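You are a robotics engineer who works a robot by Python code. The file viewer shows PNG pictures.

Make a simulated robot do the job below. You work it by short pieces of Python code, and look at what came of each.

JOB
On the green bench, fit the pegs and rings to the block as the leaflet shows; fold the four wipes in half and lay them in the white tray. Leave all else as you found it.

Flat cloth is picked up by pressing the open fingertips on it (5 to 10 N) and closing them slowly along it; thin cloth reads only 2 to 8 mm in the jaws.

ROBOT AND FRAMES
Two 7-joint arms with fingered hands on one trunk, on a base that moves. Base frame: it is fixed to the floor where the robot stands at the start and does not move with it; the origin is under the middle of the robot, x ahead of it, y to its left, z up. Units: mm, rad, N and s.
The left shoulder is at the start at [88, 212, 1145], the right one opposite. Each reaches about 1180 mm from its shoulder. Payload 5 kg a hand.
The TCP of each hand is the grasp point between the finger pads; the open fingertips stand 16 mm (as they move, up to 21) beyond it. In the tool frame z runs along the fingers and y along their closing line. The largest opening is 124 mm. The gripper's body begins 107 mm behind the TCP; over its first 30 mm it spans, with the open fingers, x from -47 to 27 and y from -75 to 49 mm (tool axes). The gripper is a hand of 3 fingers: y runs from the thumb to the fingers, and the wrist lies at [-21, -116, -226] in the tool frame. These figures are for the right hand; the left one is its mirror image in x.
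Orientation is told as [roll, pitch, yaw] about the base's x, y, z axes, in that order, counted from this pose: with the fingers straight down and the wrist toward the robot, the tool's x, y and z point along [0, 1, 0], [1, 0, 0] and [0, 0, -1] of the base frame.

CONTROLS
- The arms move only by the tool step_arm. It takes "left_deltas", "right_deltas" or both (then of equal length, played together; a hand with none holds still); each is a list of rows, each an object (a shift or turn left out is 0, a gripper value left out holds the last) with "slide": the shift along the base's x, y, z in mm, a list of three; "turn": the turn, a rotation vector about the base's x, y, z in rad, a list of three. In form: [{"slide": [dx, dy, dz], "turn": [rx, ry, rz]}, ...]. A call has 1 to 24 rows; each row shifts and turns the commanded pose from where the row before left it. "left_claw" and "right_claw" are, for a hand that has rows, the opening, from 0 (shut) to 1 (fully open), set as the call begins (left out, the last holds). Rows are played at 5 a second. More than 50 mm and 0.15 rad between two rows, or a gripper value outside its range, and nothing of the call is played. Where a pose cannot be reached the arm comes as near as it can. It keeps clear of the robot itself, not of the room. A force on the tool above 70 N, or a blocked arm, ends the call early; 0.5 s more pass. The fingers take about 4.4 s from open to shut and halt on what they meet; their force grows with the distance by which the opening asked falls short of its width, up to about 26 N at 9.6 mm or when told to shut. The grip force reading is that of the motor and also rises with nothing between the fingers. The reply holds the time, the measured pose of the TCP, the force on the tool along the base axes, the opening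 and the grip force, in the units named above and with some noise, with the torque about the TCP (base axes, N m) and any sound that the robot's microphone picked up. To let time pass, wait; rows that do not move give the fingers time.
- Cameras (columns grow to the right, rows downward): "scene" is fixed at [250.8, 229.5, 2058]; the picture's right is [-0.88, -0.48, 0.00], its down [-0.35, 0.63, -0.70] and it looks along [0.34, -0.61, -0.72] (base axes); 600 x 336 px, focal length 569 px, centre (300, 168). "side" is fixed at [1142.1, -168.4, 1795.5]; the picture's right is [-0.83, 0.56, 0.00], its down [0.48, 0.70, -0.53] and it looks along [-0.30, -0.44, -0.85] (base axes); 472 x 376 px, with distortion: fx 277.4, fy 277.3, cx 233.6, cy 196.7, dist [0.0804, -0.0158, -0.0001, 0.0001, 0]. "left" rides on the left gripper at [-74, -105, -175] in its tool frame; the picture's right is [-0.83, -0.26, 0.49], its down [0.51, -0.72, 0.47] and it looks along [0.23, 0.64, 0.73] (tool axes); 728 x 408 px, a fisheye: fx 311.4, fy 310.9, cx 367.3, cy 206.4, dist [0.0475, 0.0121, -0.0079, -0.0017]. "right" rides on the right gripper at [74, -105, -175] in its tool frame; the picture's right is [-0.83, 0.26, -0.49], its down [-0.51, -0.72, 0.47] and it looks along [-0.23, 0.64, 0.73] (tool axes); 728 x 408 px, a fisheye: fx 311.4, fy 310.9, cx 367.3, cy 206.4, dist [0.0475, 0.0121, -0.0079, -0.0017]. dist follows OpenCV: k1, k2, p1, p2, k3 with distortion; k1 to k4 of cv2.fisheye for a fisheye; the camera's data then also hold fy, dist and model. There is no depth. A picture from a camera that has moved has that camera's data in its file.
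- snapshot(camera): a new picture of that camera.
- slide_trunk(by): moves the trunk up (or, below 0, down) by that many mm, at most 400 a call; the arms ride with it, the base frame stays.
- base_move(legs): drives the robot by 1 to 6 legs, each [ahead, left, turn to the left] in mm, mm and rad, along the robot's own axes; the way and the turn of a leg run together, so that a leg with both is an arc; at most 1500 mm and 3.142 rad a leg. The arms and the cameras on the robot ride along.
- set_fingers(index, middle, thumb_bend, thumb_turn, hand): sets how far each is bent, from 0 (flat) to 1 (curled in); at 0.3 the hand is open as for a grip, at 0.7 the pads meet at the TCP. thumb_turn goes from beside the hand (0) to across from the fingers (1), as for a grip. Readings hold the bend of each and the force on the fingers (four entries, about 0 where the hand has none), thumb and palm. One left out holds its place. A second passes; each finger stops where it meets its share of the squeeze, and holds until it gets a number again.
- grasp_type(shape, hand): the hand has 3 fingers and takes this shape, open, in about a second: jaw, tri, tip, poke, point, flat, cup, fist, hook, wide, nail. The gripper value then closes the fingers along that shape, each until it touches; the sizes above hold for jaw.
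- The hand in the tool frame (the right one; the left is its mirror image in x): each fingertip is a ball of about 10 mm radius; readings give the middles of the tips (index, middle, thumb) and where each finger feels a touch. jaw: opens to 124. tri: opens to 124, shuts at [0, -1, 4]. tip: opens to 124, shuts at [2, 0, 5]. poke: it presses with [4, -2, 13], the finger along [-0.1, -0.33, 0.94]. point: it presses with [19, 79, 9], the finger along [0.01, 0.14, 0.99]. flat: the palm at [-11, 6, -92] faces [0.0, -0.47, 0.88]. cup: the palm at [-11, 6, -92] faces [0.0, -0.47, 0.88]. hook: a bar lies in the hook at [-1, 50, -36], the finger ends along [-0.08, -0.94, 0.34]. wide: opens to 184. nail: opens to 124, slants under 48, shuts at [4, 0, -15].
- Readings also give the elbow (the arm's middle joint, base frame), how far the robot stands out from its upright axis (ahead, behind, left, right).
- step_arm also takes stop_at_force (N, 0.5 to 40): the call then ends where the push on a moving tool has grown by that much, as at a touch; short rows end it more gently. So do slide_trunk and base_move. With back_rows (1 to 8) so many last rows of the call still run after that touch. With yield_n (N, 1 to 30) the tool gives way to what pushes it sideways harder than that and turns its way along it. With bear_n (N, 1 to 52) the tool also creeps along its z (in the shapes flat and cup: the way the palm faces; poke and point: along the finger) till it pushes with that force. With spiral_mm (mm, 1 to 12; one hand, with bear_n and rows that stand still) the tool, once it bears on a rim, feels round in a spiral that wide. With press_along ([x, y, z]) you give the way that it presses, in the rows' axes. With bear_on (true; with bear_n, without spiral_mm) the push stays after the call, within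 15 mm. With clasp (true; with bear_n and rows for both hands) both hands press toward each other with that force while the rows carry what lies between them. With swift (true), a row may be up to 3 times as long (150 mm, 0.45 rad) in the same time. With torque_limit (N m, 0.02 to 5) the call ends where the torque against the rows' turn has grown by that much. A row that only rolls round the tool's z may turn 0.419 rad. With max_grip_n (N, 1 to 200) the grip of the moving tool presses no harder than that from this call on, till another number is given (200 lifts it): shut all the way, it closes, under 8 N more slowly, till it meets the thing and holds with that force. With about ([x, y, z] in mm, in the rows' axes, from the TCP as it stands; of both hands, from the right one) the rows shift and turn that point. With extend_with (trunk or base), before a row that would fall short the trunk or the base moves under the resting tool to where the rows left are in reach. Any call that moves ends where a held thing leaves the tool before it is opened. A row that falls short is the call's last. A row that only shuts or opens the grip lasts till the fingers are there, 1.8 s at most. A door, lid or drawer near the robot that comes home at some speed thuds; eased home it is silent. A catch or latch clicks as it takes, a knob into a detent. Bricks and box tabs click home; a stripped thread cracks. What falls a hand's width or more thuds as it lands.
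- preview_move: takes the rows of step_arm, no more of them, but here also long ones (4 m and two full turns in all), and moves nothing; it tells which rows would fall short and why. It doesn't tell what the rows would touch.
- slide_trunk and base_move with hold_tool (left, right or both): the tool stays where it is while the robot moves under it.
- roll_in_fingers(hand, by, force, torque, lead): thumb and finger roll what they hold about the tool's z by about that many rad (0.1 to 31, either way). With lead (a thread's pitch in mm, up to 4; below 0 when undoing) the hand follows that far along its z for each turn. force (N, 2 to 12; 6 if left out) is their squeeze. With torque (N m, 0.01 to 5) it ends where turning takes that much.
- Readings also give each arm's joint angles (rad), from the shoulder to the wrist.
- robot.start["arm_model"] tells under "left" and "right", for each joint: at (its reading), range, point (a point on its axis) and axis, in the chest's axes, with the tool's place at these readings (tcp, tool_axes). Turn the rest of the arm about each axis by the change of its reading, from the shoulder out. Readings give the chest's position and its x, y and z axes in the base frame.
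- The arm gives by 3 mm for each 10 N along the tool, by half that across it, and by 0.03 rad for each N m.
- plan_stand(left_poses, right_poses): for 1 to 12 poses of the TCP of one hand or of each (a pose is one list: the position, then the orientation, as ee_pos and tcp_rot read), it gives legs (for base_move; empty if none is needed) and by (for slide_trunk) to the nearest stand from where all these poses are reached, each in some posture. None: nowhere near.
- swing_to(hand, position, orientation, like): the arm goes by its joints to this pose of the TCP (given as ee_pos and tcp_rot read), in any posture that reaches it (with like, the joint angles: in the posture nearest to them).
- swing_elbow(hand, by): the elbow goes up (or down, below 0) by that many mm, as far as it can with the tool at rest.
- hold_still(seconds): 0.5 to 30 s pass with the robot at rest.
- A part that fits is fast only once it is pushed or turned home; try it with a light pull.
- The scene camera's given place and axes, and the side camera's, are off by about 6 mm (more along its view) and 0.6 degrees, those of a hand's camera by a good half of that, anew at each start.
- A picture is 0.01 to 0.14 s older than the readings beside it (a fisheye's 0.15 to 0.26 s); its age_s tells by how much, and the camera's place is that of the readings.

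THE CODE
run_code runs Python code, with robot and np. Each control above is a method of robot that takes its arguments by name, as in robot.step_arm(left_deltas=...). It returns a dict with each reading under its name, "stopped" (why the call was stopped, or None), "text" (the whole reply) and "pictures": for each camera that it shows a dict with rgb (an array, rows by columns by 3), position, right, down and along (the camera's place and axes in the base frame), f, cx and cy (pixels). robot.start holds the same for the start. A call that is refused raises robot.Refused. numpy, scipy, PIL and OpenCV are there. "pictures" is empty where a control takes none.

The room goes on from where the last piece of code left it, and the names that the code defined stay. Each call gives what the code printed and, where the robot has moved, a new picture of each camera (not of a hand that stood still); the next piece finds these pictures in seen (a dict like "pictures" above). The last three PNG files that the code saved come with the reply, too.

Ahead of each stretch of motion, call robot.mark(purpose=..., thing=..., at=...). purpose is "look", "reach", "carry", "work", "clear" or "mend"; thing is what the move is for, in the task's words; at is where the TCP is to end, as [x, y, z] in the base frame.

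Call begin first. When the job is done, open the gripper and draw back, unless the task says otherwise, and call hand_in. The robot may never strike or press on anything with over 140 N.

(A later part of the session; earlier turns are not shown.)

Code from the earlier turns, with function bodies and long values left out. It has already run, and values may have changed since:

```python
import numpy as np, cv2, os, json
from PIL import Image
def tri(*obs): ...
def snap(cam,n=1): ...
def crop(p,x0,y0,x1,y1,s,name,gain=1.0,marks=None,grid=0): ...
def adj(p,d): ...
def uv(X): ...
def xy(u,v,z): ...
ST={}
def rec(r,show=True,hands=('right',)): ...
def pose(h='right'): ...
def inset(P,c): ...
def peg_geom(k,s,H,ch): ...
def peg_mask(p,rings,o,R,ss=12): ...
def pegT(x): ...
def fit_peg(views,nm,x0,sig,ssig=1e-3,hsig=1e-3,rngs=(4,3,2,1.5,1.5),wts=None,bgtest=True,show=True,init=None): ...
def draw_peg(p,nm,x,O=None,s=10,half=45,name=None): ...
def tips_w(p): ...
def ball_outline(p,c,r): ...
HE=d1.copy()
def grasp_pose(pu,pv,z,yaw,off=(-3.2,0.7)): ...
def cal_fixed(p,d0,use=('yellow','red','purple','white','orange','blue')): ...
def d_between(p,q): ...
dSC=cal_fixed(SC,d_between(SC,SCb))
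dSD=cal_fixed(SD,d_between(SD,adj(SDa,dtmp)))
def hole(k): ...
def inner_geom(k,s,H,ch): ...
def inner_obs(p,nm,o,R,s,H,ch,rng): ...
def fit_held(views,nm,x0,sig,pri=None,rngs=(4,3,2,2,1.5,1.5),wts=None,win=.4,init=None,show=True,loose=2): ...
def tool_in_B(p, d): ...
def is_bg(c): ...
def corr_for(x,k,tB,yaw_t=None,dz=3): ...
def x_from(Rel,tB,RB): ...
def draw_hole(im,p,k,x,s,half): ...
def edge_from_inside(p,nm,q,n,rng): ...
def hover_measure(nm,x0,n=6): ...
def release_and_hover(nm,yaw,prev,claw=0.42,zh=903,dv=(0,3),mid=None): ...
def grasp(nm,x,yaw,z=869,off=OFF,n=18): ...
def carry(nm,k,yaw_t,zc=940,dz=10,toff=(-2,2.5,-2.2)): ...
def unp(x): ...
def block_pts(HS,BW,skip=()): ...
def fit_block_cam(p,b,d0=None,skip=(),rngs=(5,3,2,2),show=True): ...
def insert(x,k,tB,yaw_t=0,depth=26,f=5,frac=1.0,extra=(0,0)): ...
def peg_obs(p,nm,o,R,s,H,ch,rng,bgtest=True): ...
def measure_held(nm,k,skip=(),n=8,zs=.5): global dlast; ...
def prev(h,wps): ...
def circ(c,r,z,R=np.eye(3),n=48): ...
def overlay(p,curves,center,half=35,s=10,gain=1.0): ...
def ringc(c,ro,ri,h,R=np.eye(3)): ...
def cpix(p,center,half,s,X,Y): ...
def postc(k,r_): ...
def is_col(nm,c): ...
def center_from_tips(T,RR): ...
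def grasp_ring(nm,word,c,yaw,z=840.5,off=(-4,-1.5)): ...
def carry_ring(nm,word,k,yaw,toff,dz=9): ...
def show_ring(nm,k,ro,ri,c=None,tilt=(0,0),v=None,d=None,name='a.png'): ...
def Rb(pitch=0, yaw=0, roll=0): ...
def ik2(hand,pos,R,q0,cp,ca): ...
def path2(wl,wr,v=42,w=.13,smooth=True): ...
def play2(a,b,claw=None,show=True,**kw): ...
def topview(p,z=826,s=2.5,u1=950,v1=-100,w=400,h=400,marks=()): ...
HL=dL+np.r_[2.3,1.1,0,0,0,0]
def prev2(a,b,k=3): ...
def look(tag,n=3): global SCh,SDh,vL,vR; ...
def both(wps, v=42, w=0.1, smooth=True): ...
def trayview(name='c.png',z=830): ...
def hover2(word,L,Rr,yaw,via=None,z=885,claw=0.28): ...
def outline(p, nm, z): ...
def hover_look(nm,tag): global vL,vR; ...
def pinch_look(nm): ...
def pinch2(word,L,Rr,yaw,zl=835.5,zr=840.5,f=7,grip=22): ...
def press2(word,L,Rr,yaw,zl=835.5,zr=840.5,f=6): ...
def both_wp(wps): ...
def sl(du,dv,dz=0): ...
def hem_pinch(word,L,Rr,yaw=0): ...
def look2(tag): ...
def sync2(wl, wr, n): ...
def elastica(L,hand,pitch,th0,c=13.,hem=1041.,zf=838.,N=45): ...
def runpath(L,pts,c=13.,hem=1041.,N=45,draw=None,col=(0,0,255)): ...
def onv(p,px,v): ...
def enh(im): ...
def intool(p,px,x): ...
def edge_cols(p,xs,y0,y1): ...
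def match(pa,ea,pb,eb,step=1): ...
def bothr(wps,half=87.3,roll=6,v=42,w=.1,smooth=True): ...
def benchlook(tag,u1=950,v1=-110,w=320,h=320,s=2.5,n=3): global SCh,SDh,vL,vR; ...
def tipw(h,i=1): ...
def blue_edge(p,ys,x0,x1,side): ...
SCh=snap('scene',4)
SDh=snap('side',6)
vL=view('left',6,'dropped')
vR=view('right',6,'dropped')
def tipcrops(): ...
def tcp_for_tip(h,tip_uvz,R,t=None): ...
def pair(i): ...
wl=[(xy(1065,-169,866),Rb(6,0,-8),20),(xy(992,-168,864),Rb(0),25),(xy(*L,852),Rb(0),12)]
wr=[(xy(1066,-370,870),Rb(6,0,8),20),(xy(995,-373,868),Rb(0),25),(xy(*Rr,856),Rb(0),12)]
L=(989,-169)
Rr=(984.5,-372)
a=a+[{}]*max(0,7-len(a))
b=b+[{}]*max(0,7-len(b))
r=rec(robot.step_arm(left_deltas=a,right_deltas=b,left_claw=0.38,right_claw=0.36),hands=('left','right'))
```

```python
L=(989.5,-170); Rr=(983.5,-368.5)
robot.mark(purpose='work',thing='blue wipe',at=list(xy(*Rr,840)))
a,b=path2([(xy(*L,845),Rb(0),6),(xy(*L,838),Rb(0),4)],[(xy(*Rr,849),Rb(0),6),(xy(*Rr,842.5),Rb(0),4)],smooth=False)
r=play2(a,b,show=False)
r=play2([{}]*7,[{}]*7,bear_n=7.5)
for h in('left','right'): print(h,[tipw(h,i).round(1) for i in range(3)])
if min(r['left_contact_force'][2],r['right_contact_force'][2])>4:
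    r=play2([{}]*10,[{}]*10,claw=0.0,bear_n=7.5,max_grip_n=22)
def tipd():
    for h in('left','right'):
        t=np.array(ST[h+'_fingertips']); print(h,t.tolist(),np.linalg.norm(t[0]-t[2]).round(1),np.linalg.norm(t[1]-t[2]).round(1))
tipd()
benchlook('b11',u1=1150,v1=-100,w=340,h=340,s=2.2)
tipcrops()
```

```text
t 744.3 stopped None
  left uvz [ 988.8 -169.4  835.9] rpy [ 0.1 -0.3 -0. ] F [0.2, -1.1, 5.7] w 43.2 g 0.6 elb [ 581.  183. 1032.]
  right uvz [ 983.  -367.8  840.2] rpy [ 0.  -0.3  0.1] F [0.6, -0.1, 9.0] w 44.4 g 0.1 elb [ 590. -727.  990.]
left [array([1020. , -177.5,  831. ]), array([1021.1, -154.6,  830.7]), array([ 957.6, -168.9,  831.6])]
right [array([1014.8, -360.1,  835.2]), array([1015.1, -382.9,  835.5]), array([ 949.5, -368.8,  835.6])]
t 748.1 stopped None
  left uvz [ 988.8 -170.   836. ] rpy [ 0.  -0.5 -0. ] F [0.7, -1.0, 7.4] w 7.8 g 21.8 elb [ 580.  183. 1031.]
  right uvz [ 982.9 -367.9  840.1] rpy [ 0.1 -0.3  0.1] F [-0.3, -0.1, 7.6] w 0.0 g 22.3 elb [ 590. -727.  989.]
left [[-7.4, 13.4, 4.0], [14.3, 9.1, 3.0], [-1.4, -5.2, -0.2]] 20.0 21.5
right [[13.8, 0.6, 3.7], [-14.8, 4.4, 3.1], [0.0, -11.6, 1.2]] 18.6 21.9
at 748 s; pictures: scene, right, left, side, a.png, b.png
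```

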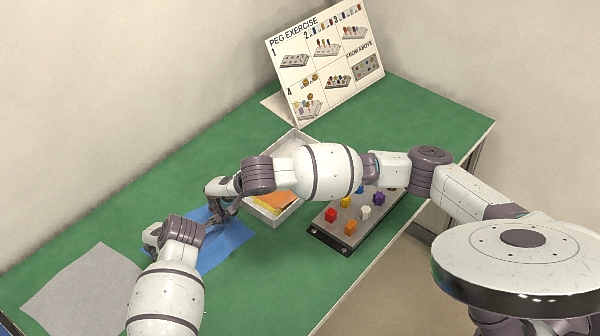

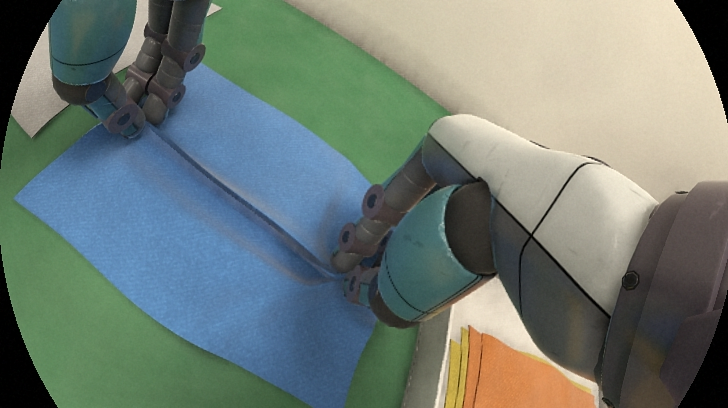

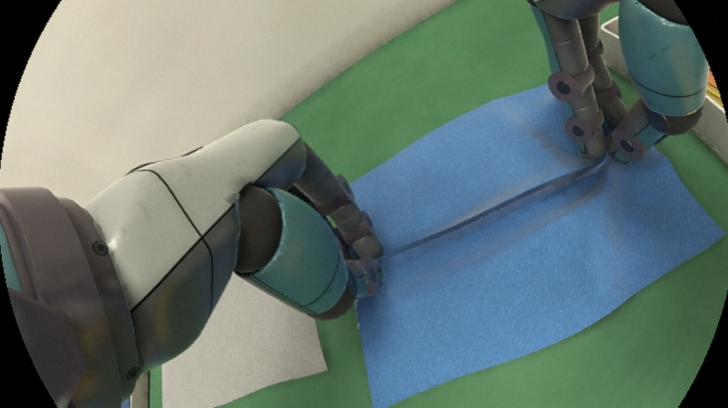

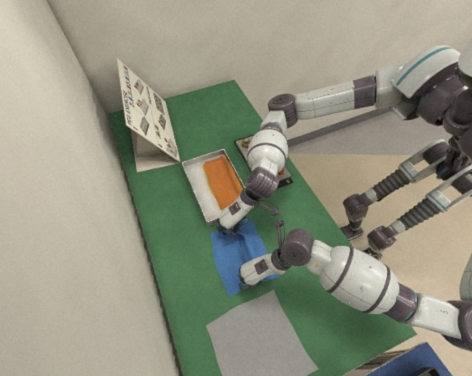

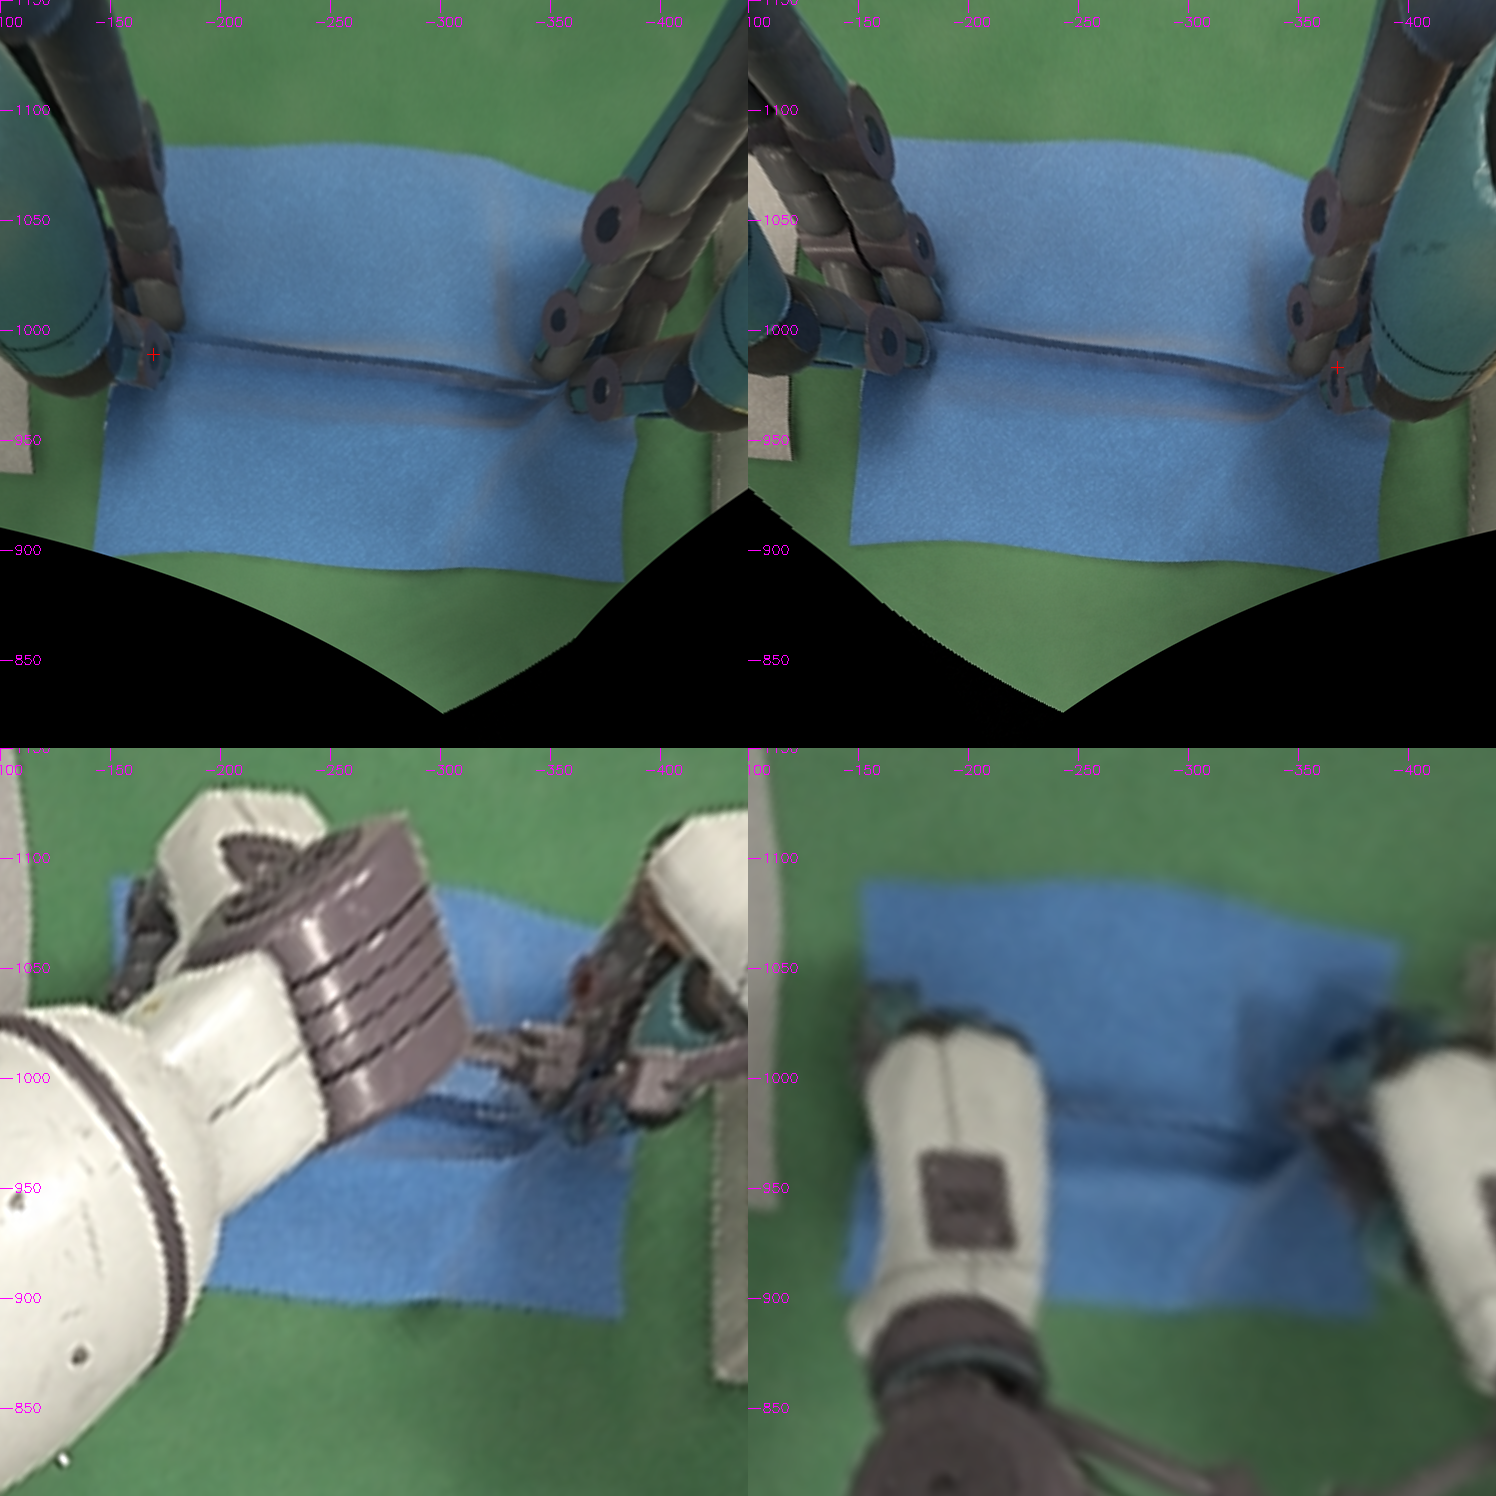

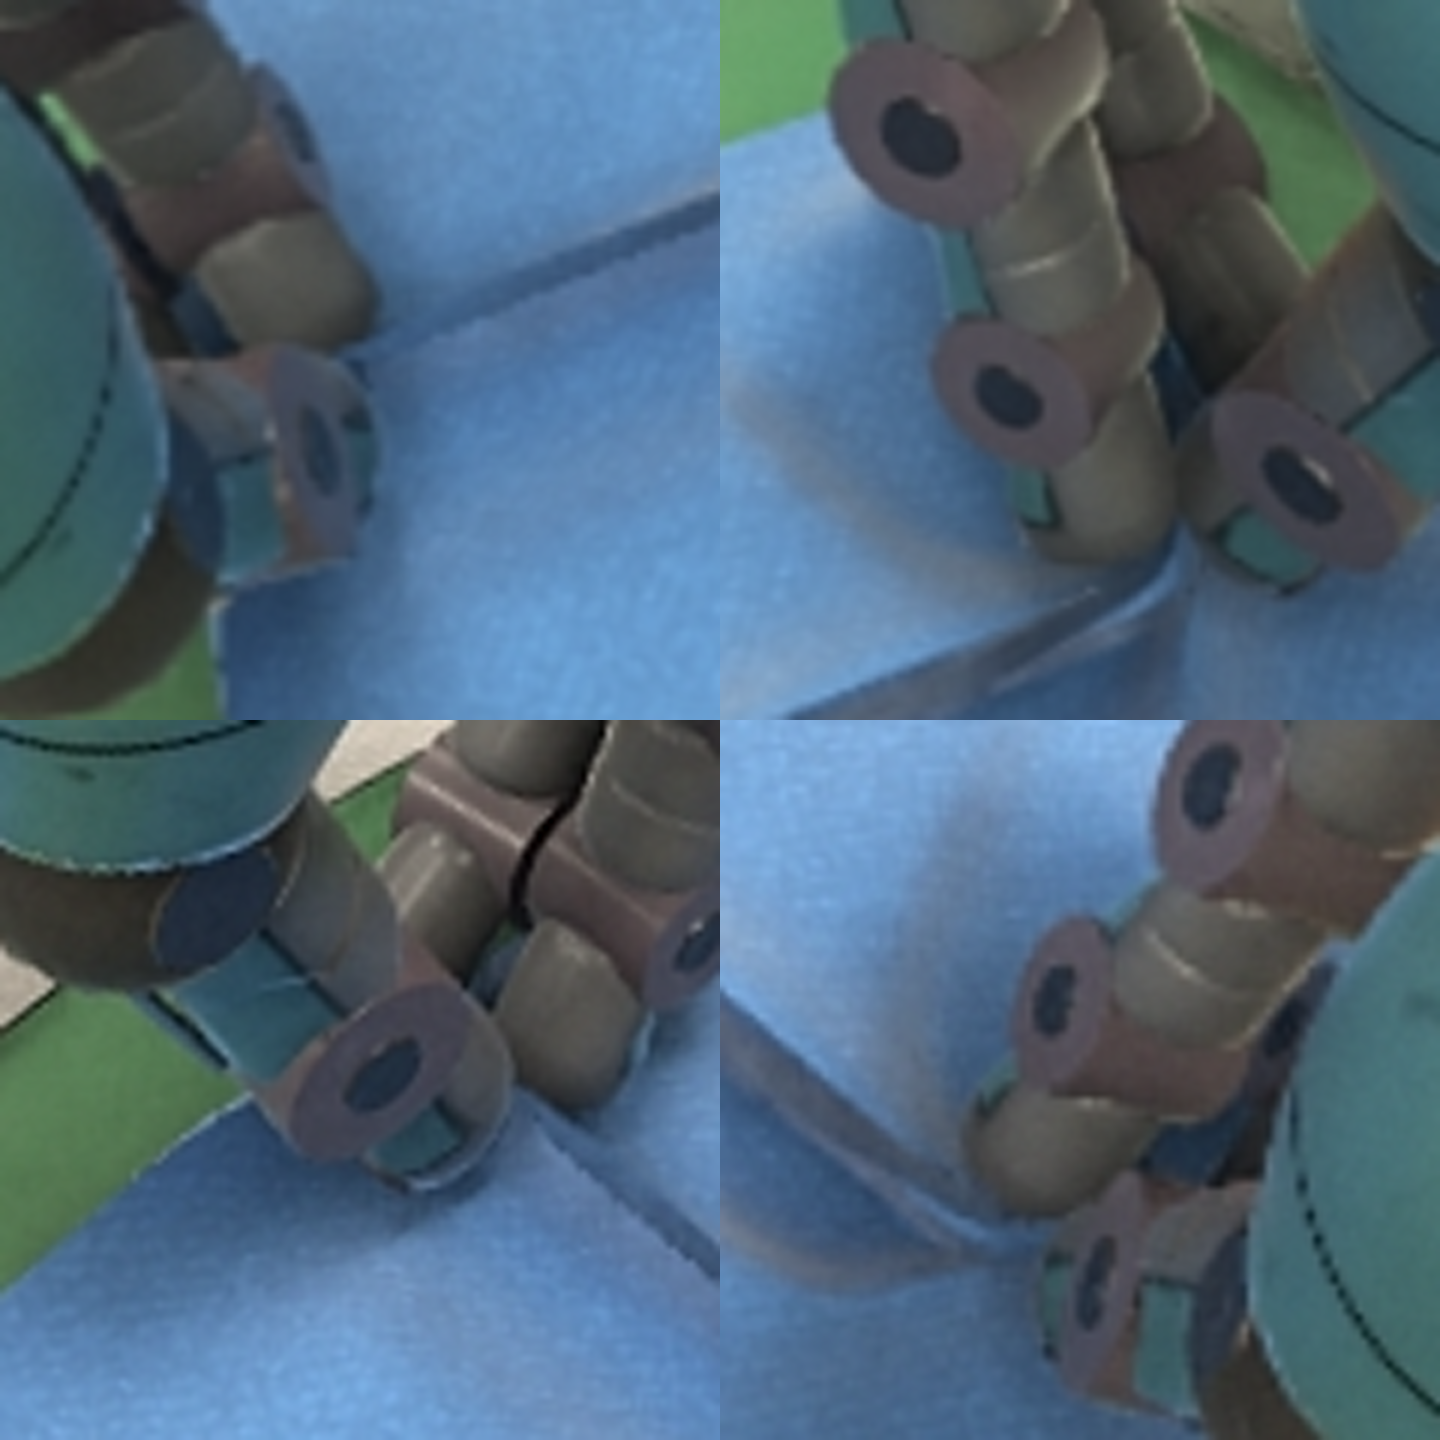

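```python
robot.mark(purpose='work',thing='blue wipe',at=list(xy(984,-368,885)))
zz=[2,2,1,0,3,6,8,10,8,4]
r=play2([dict(slide=[0,0,z]) for z in zz],[dict(slide=[0,0,z]) for z in zz],claw=0.0)
tipd()
benchlook('b12',u1=1150,v1=-100,w=340,h=340,s=2.2)
tipcrops()
```

```text
t 750.5 stopped None
  left uvz [ 988.8 -169.6  876. ] rpy [ 0.1 -0.3 -0. ] F [-0.7, -2.2, 1.2] w 1.5 g 22.0 elb [ 584.  184. 1047.]
  right uvz [ 983.7 -368.2  880. ] rpy [ 0.  -0.1  0.1] F [0.5, 2.2, 0.1] w 0.0 g 22.0 elb [ 596. -725. 1005.]
left [[-8.7, 14.1, 5.9], [14.5, 6.2, 2.7], [-3.0, -4.6, 1.5]] 20.0 20.6
right [[14.9, -2.3, 3.8], [-15.5, 4.6, 3.5], [-2.5, -9.9, 2.0]] 19.1 19.5
at 751 s; pictures: scene, right, left, side, a.png, b.png
```

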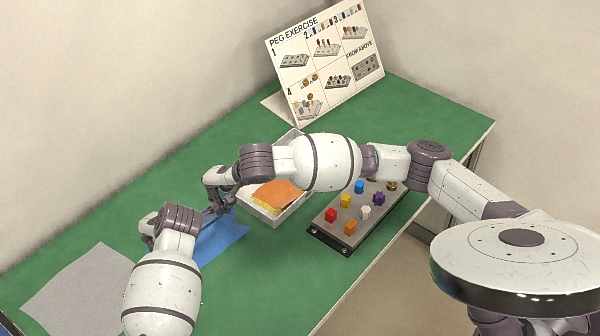

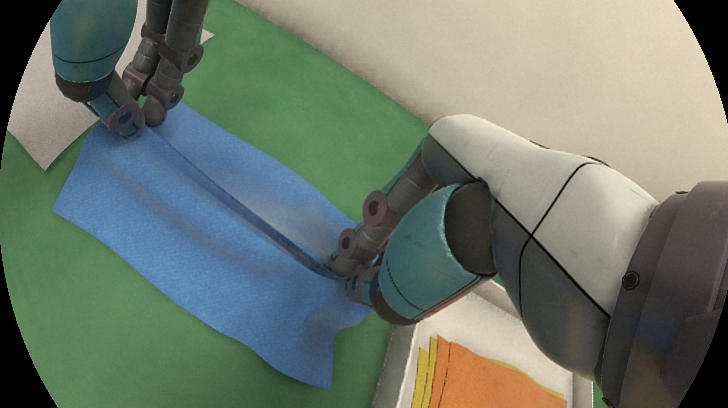

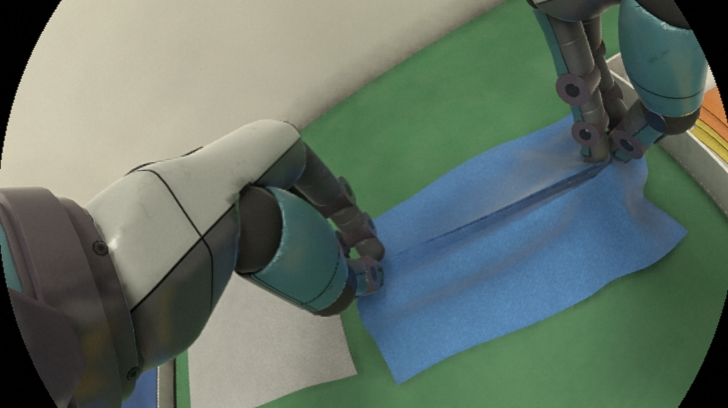

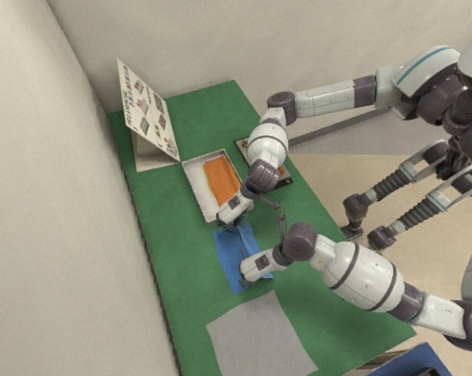

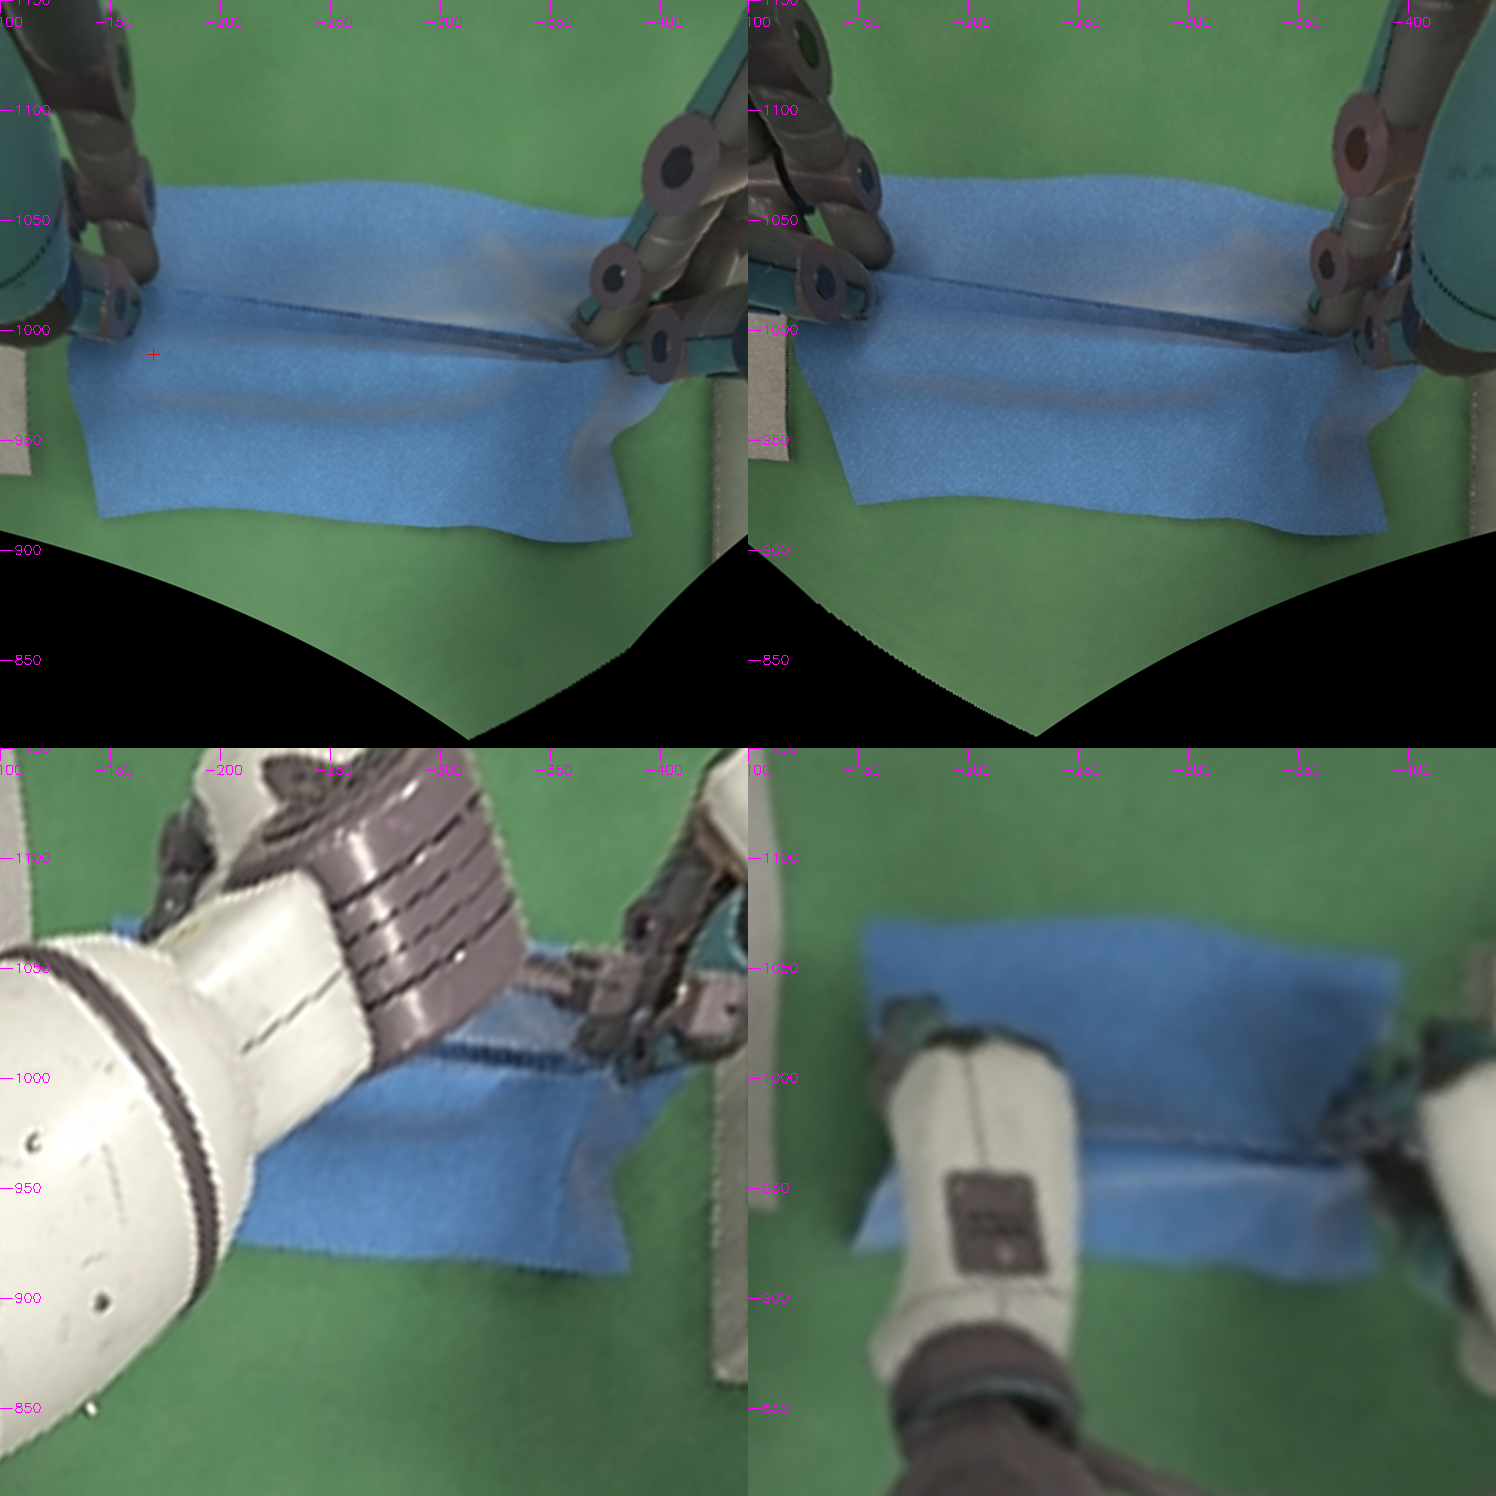

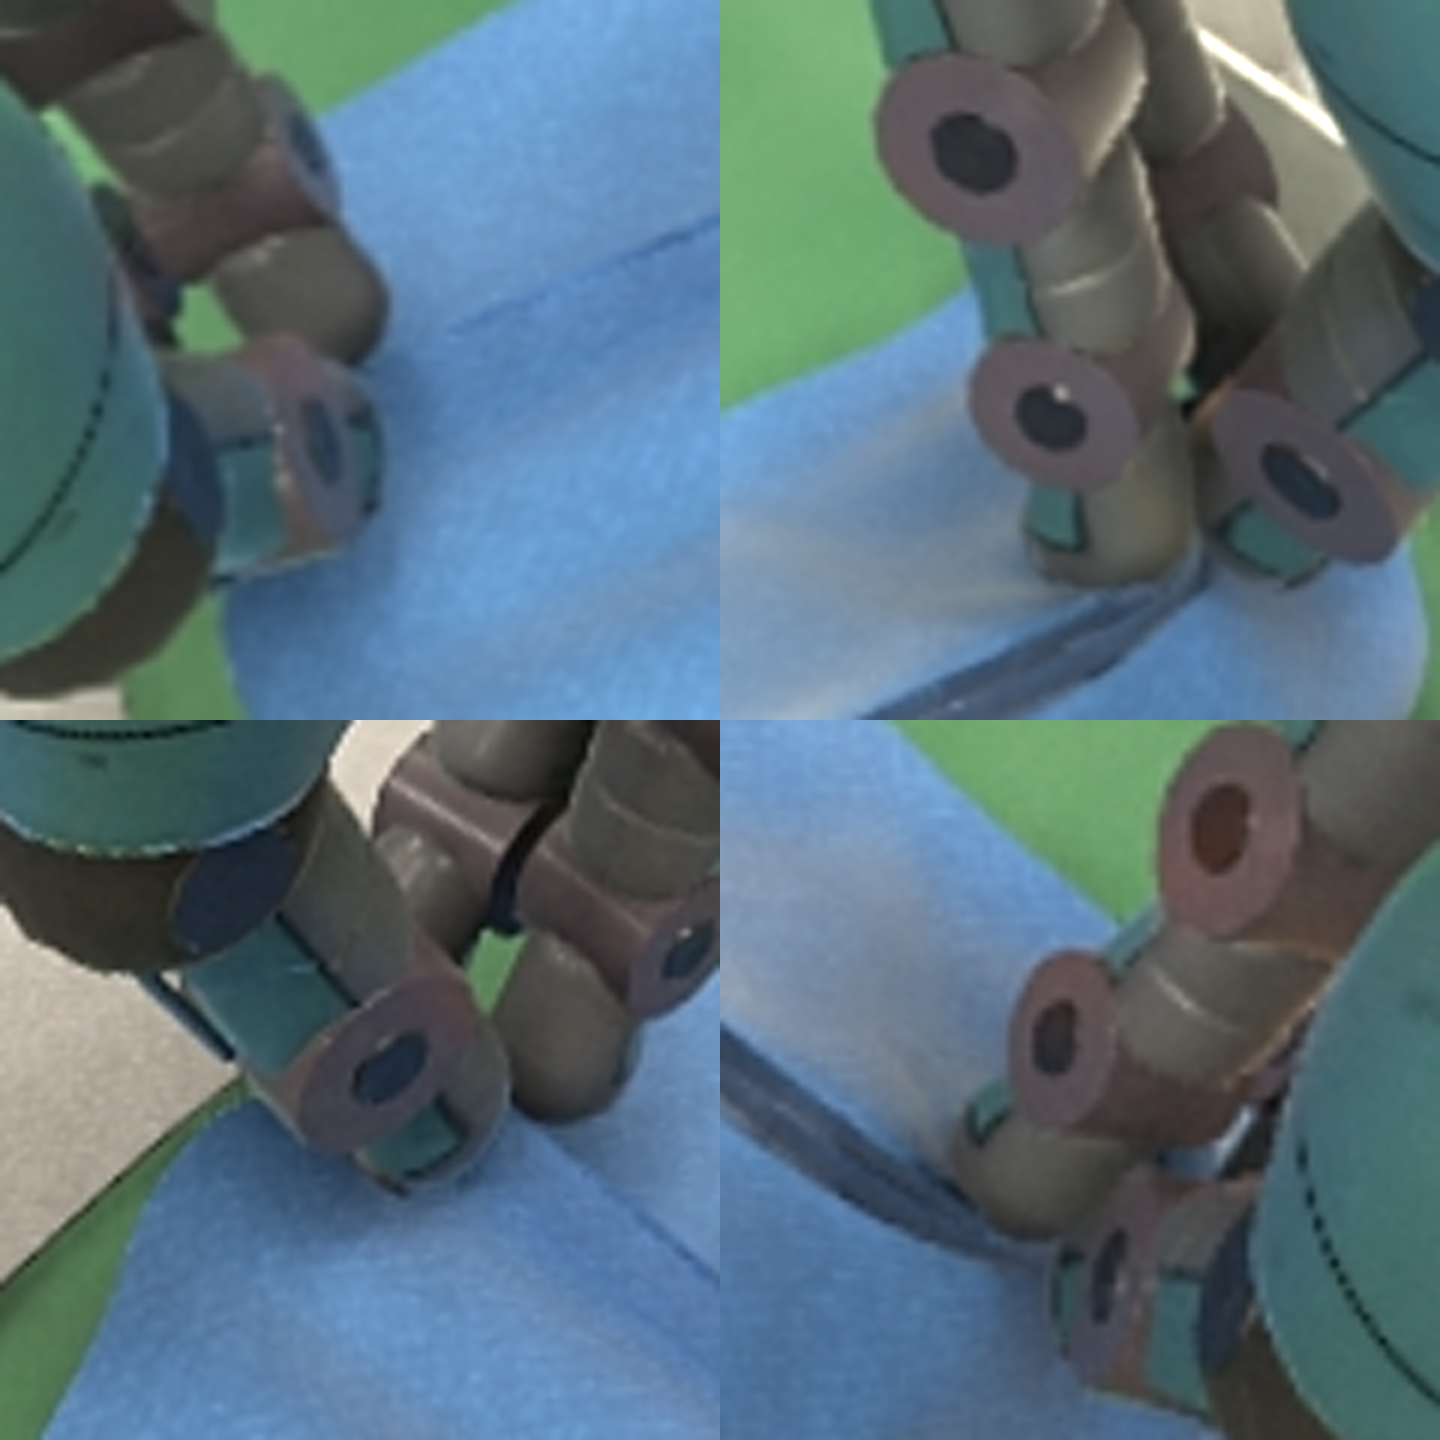

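```python
robot.mark(purpose='carry',thing='blue wipe',at=list(xy(1147,-686,1000)))
pl,pr=uv(pose('left')[0]),uv(pose('right')[0]); print(pl,pr)
wl=[(xy(984,-171.5,930),Rb(0),25),(xy(990,-185,985),Rb(0),30),(xy(1085,-350,1000),Rb(-6),38),(xy(1133,-491,998),Rb(-12),30)]
wr=[(xy(989,-367,934),Rb(0),25),(xy(1004,-380,989),Rb(0),30),(xy(1099,-545,1004),Rb(-6),38),(xy(1147,-686,1002),Rb(-12),30)]
a,b=sync2(wl,wr,[3,3,6,6]); prev2(a,b)
```

```text
[ 988.836 -169.638  876.   ] [ 983.722 -368.161  880.   ]
20 every row is in reach
left fingertips at the last pose, as now bent (base frame): [[1031.0, -709.0, 995.0], [1028.0, -684.0, 996.0], [1014.0, -700.0, 995.0]]
right fingertips at the last pose, as now bent (base frame): [[997.0, -877.0, 997.0], [997.0, -909.0, 999.0], [985.0, -892.0, 997.0]]
at 751 s; pictures: scene, side
```

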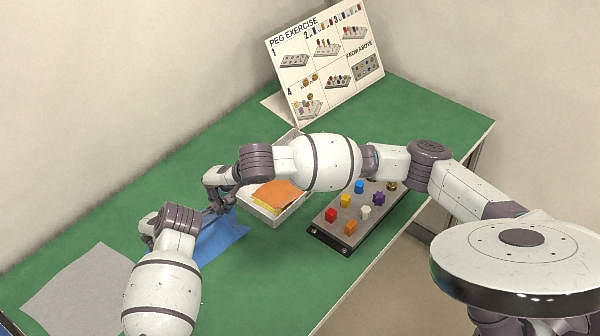

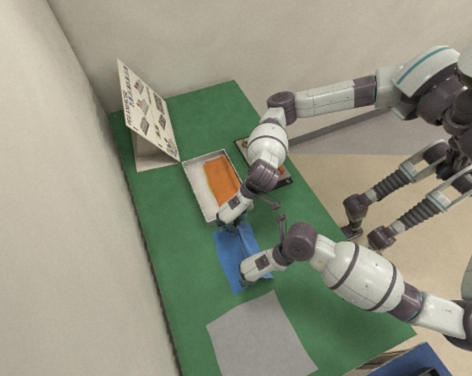

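```python
r=play2(a,b)
tipd()
look('hang b',3)
Image.fromarray(np.hstack([crop(SCh,190,90,340,220,6,None),crop(SDh,140,125,250,240,6.78,None)[:780]])).save('a.png')
```

```text
t 755.0 stopped None
  left uvz [1133.7 -490.4  997.8] rpy [  0.2 -11.5   0.2] F [-0.2, -0.7, 1.4] w 1.8 g 22.0 elb [ 672. -150. 1153.]
  right uvz [1146.9 -685.1 1001.5] rpy [  0.1 -11.6  -0.1] F [0.1, 0.6, -0.3] w 0.0 g 22.4 elb [ 572. -794. 1076.]
left [[-8.7, 14.1, 5.9], [14.5, 6.2, 2.7], [-3.0, -4.6, 1.5]] 20.0 20.6
right [[14.7, -2.6, 3.1], [-15.5, 4.6, 3.5], [-2.5, -9.9, 2.0]] 18.7 19.5
at 756 s; pictures: scene, right, left, side, b.png, a.png
```

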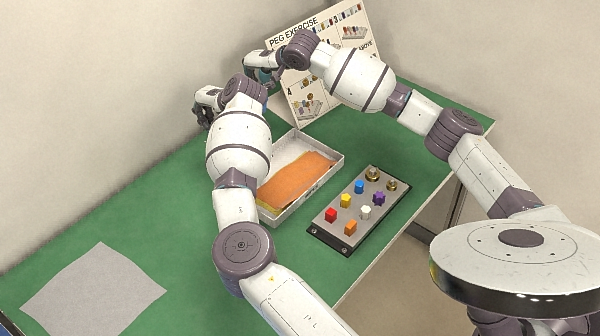

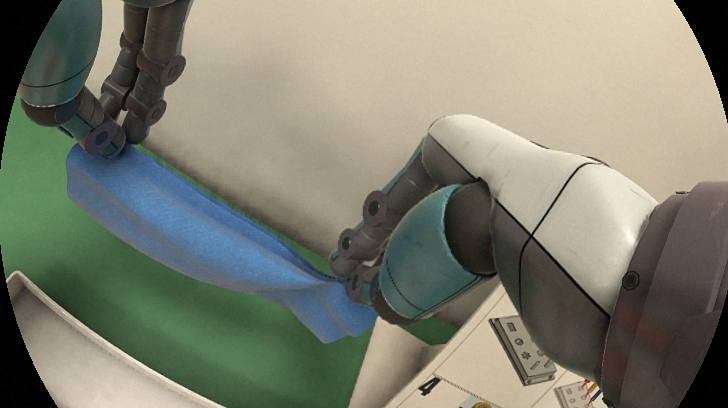

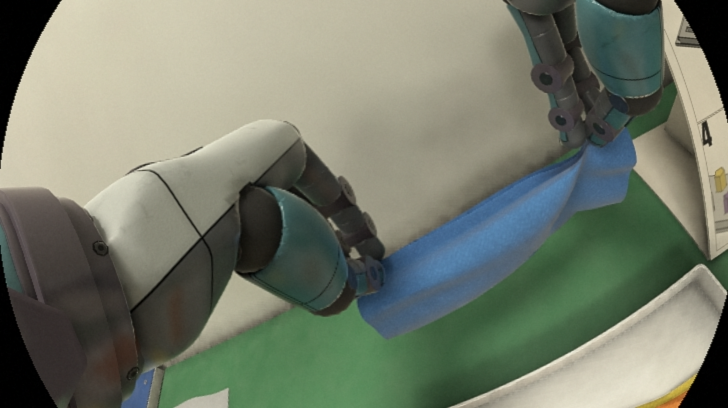

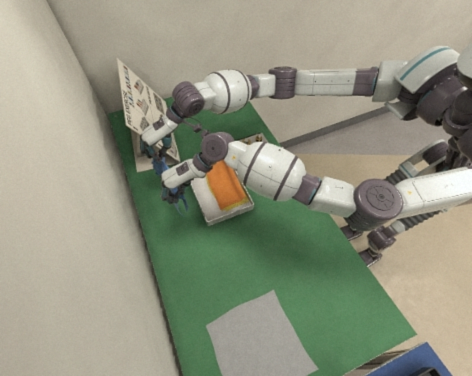

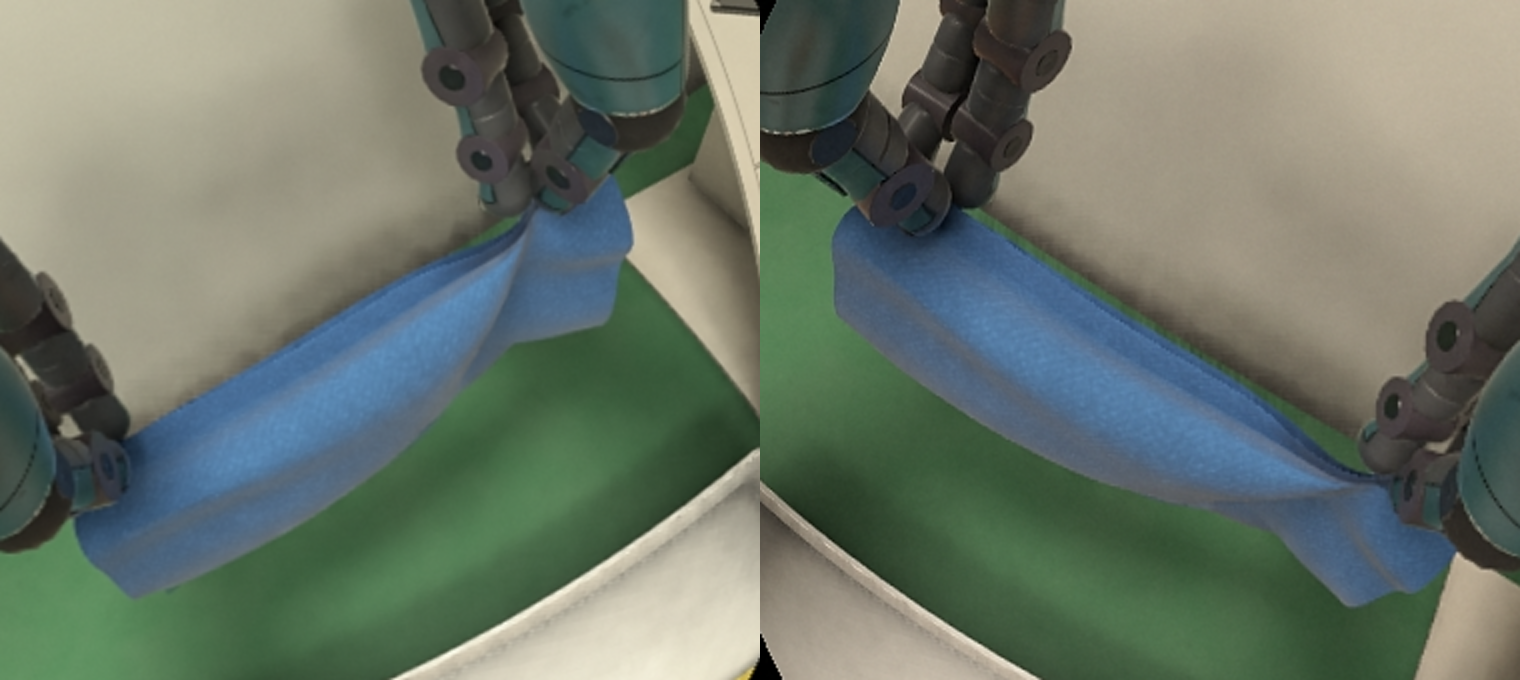

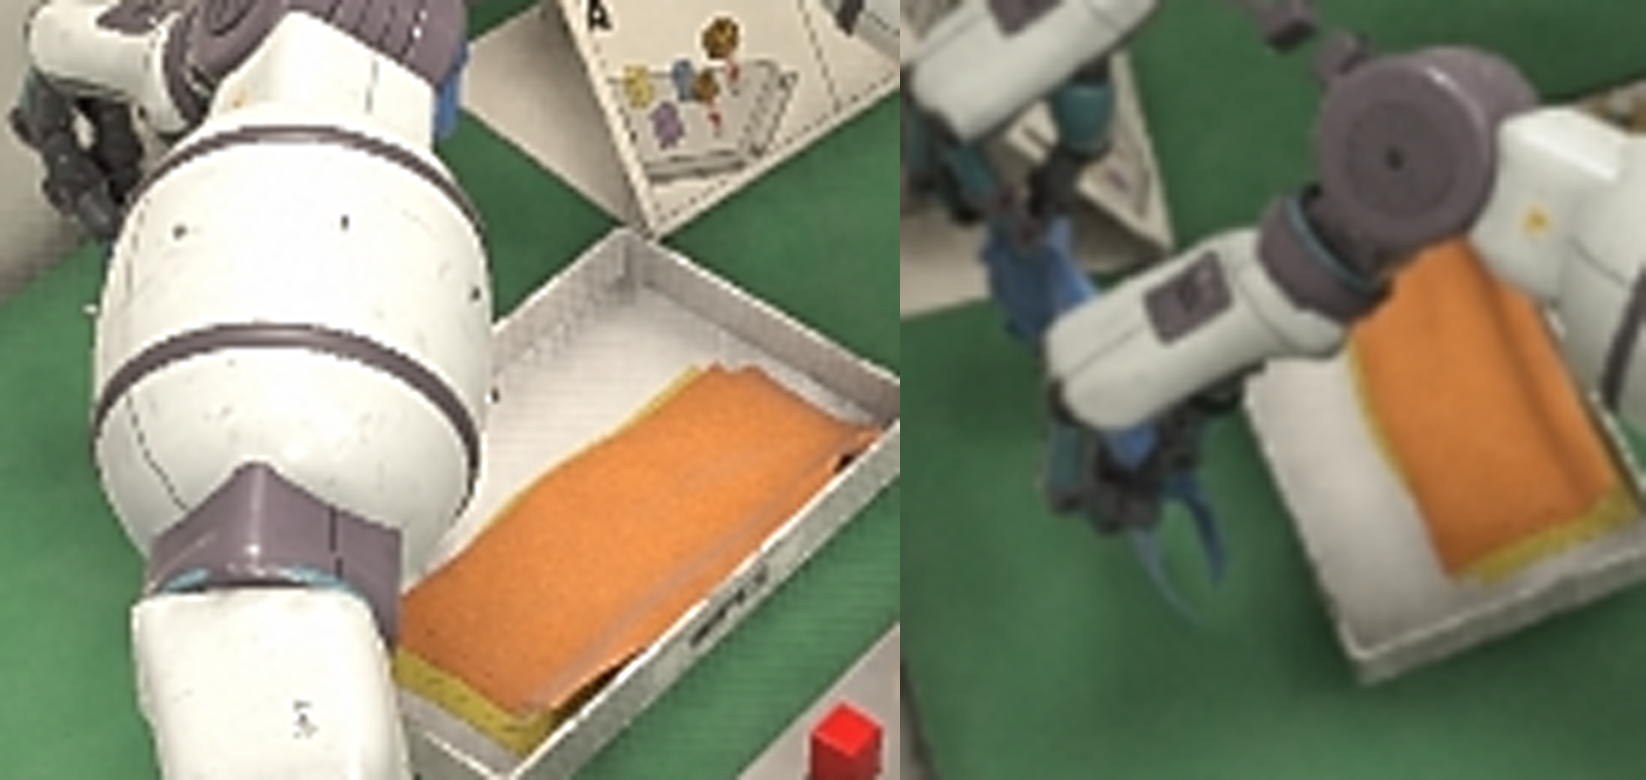

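```python
aL,aR,aS,aD=adj(vL,HL),adj(vR,HE),adj(SCh,dSC),adj(SDh,dSD)
def T(*o):
    X,e=tri(*[(p,np.array([q])) for p,q in o]); return uv(X).round(0),e
print('near-left',T((aL,(387.5,338.5)),(aR,(67.5,197.5))),T((aL,(387.5,338.5)),(aD,(186.9,210.2))))
print('far-left',T((aL,(404,336)),(aD,(184.2,216.4))))
print('near-right',T((aL,(621.5,201)),(aR,(326,342.5))),T((aL,(621.5,201)),(aR,(355,336.5))))
print('right bulge',T((aL,(636,163)),(aR,(355,336.5))))
SD8=snap('side',10)
Image.fromarray(np.hstack([crop(SD8,145,140,205,225,11,None,gain=1.4,grid=10),crop(vL,345,255,445,350,9.85,None,gain=1.4,grid=20)[:935]])).save('a.png')
Image.fromarray(np.hstack([crop(vL,520,110,660,250,6,None,gain=1.4,grid=20),crop(vR,250,230,390,370,6,None,gain=1.4,grid=20)])).save('b.png')
```

```text
near-left (array([1110., -469.,  937.]), [2.0, 2.0]) (array([1115., -466.,  926.]), [0.7, 0.7])
far-left (array([1130., -466.,  889.]), [1.2, 1.2])
near-right (array([1152., -722.,  866.]), [0.2, 0.2]) (array([1378., -933.,  484.]), [8.9, 8.9])
right bulge (array([1132., -717.,  939.]), [0.2, 0.2])
at 756 s; pictures: a.png, b.png
```

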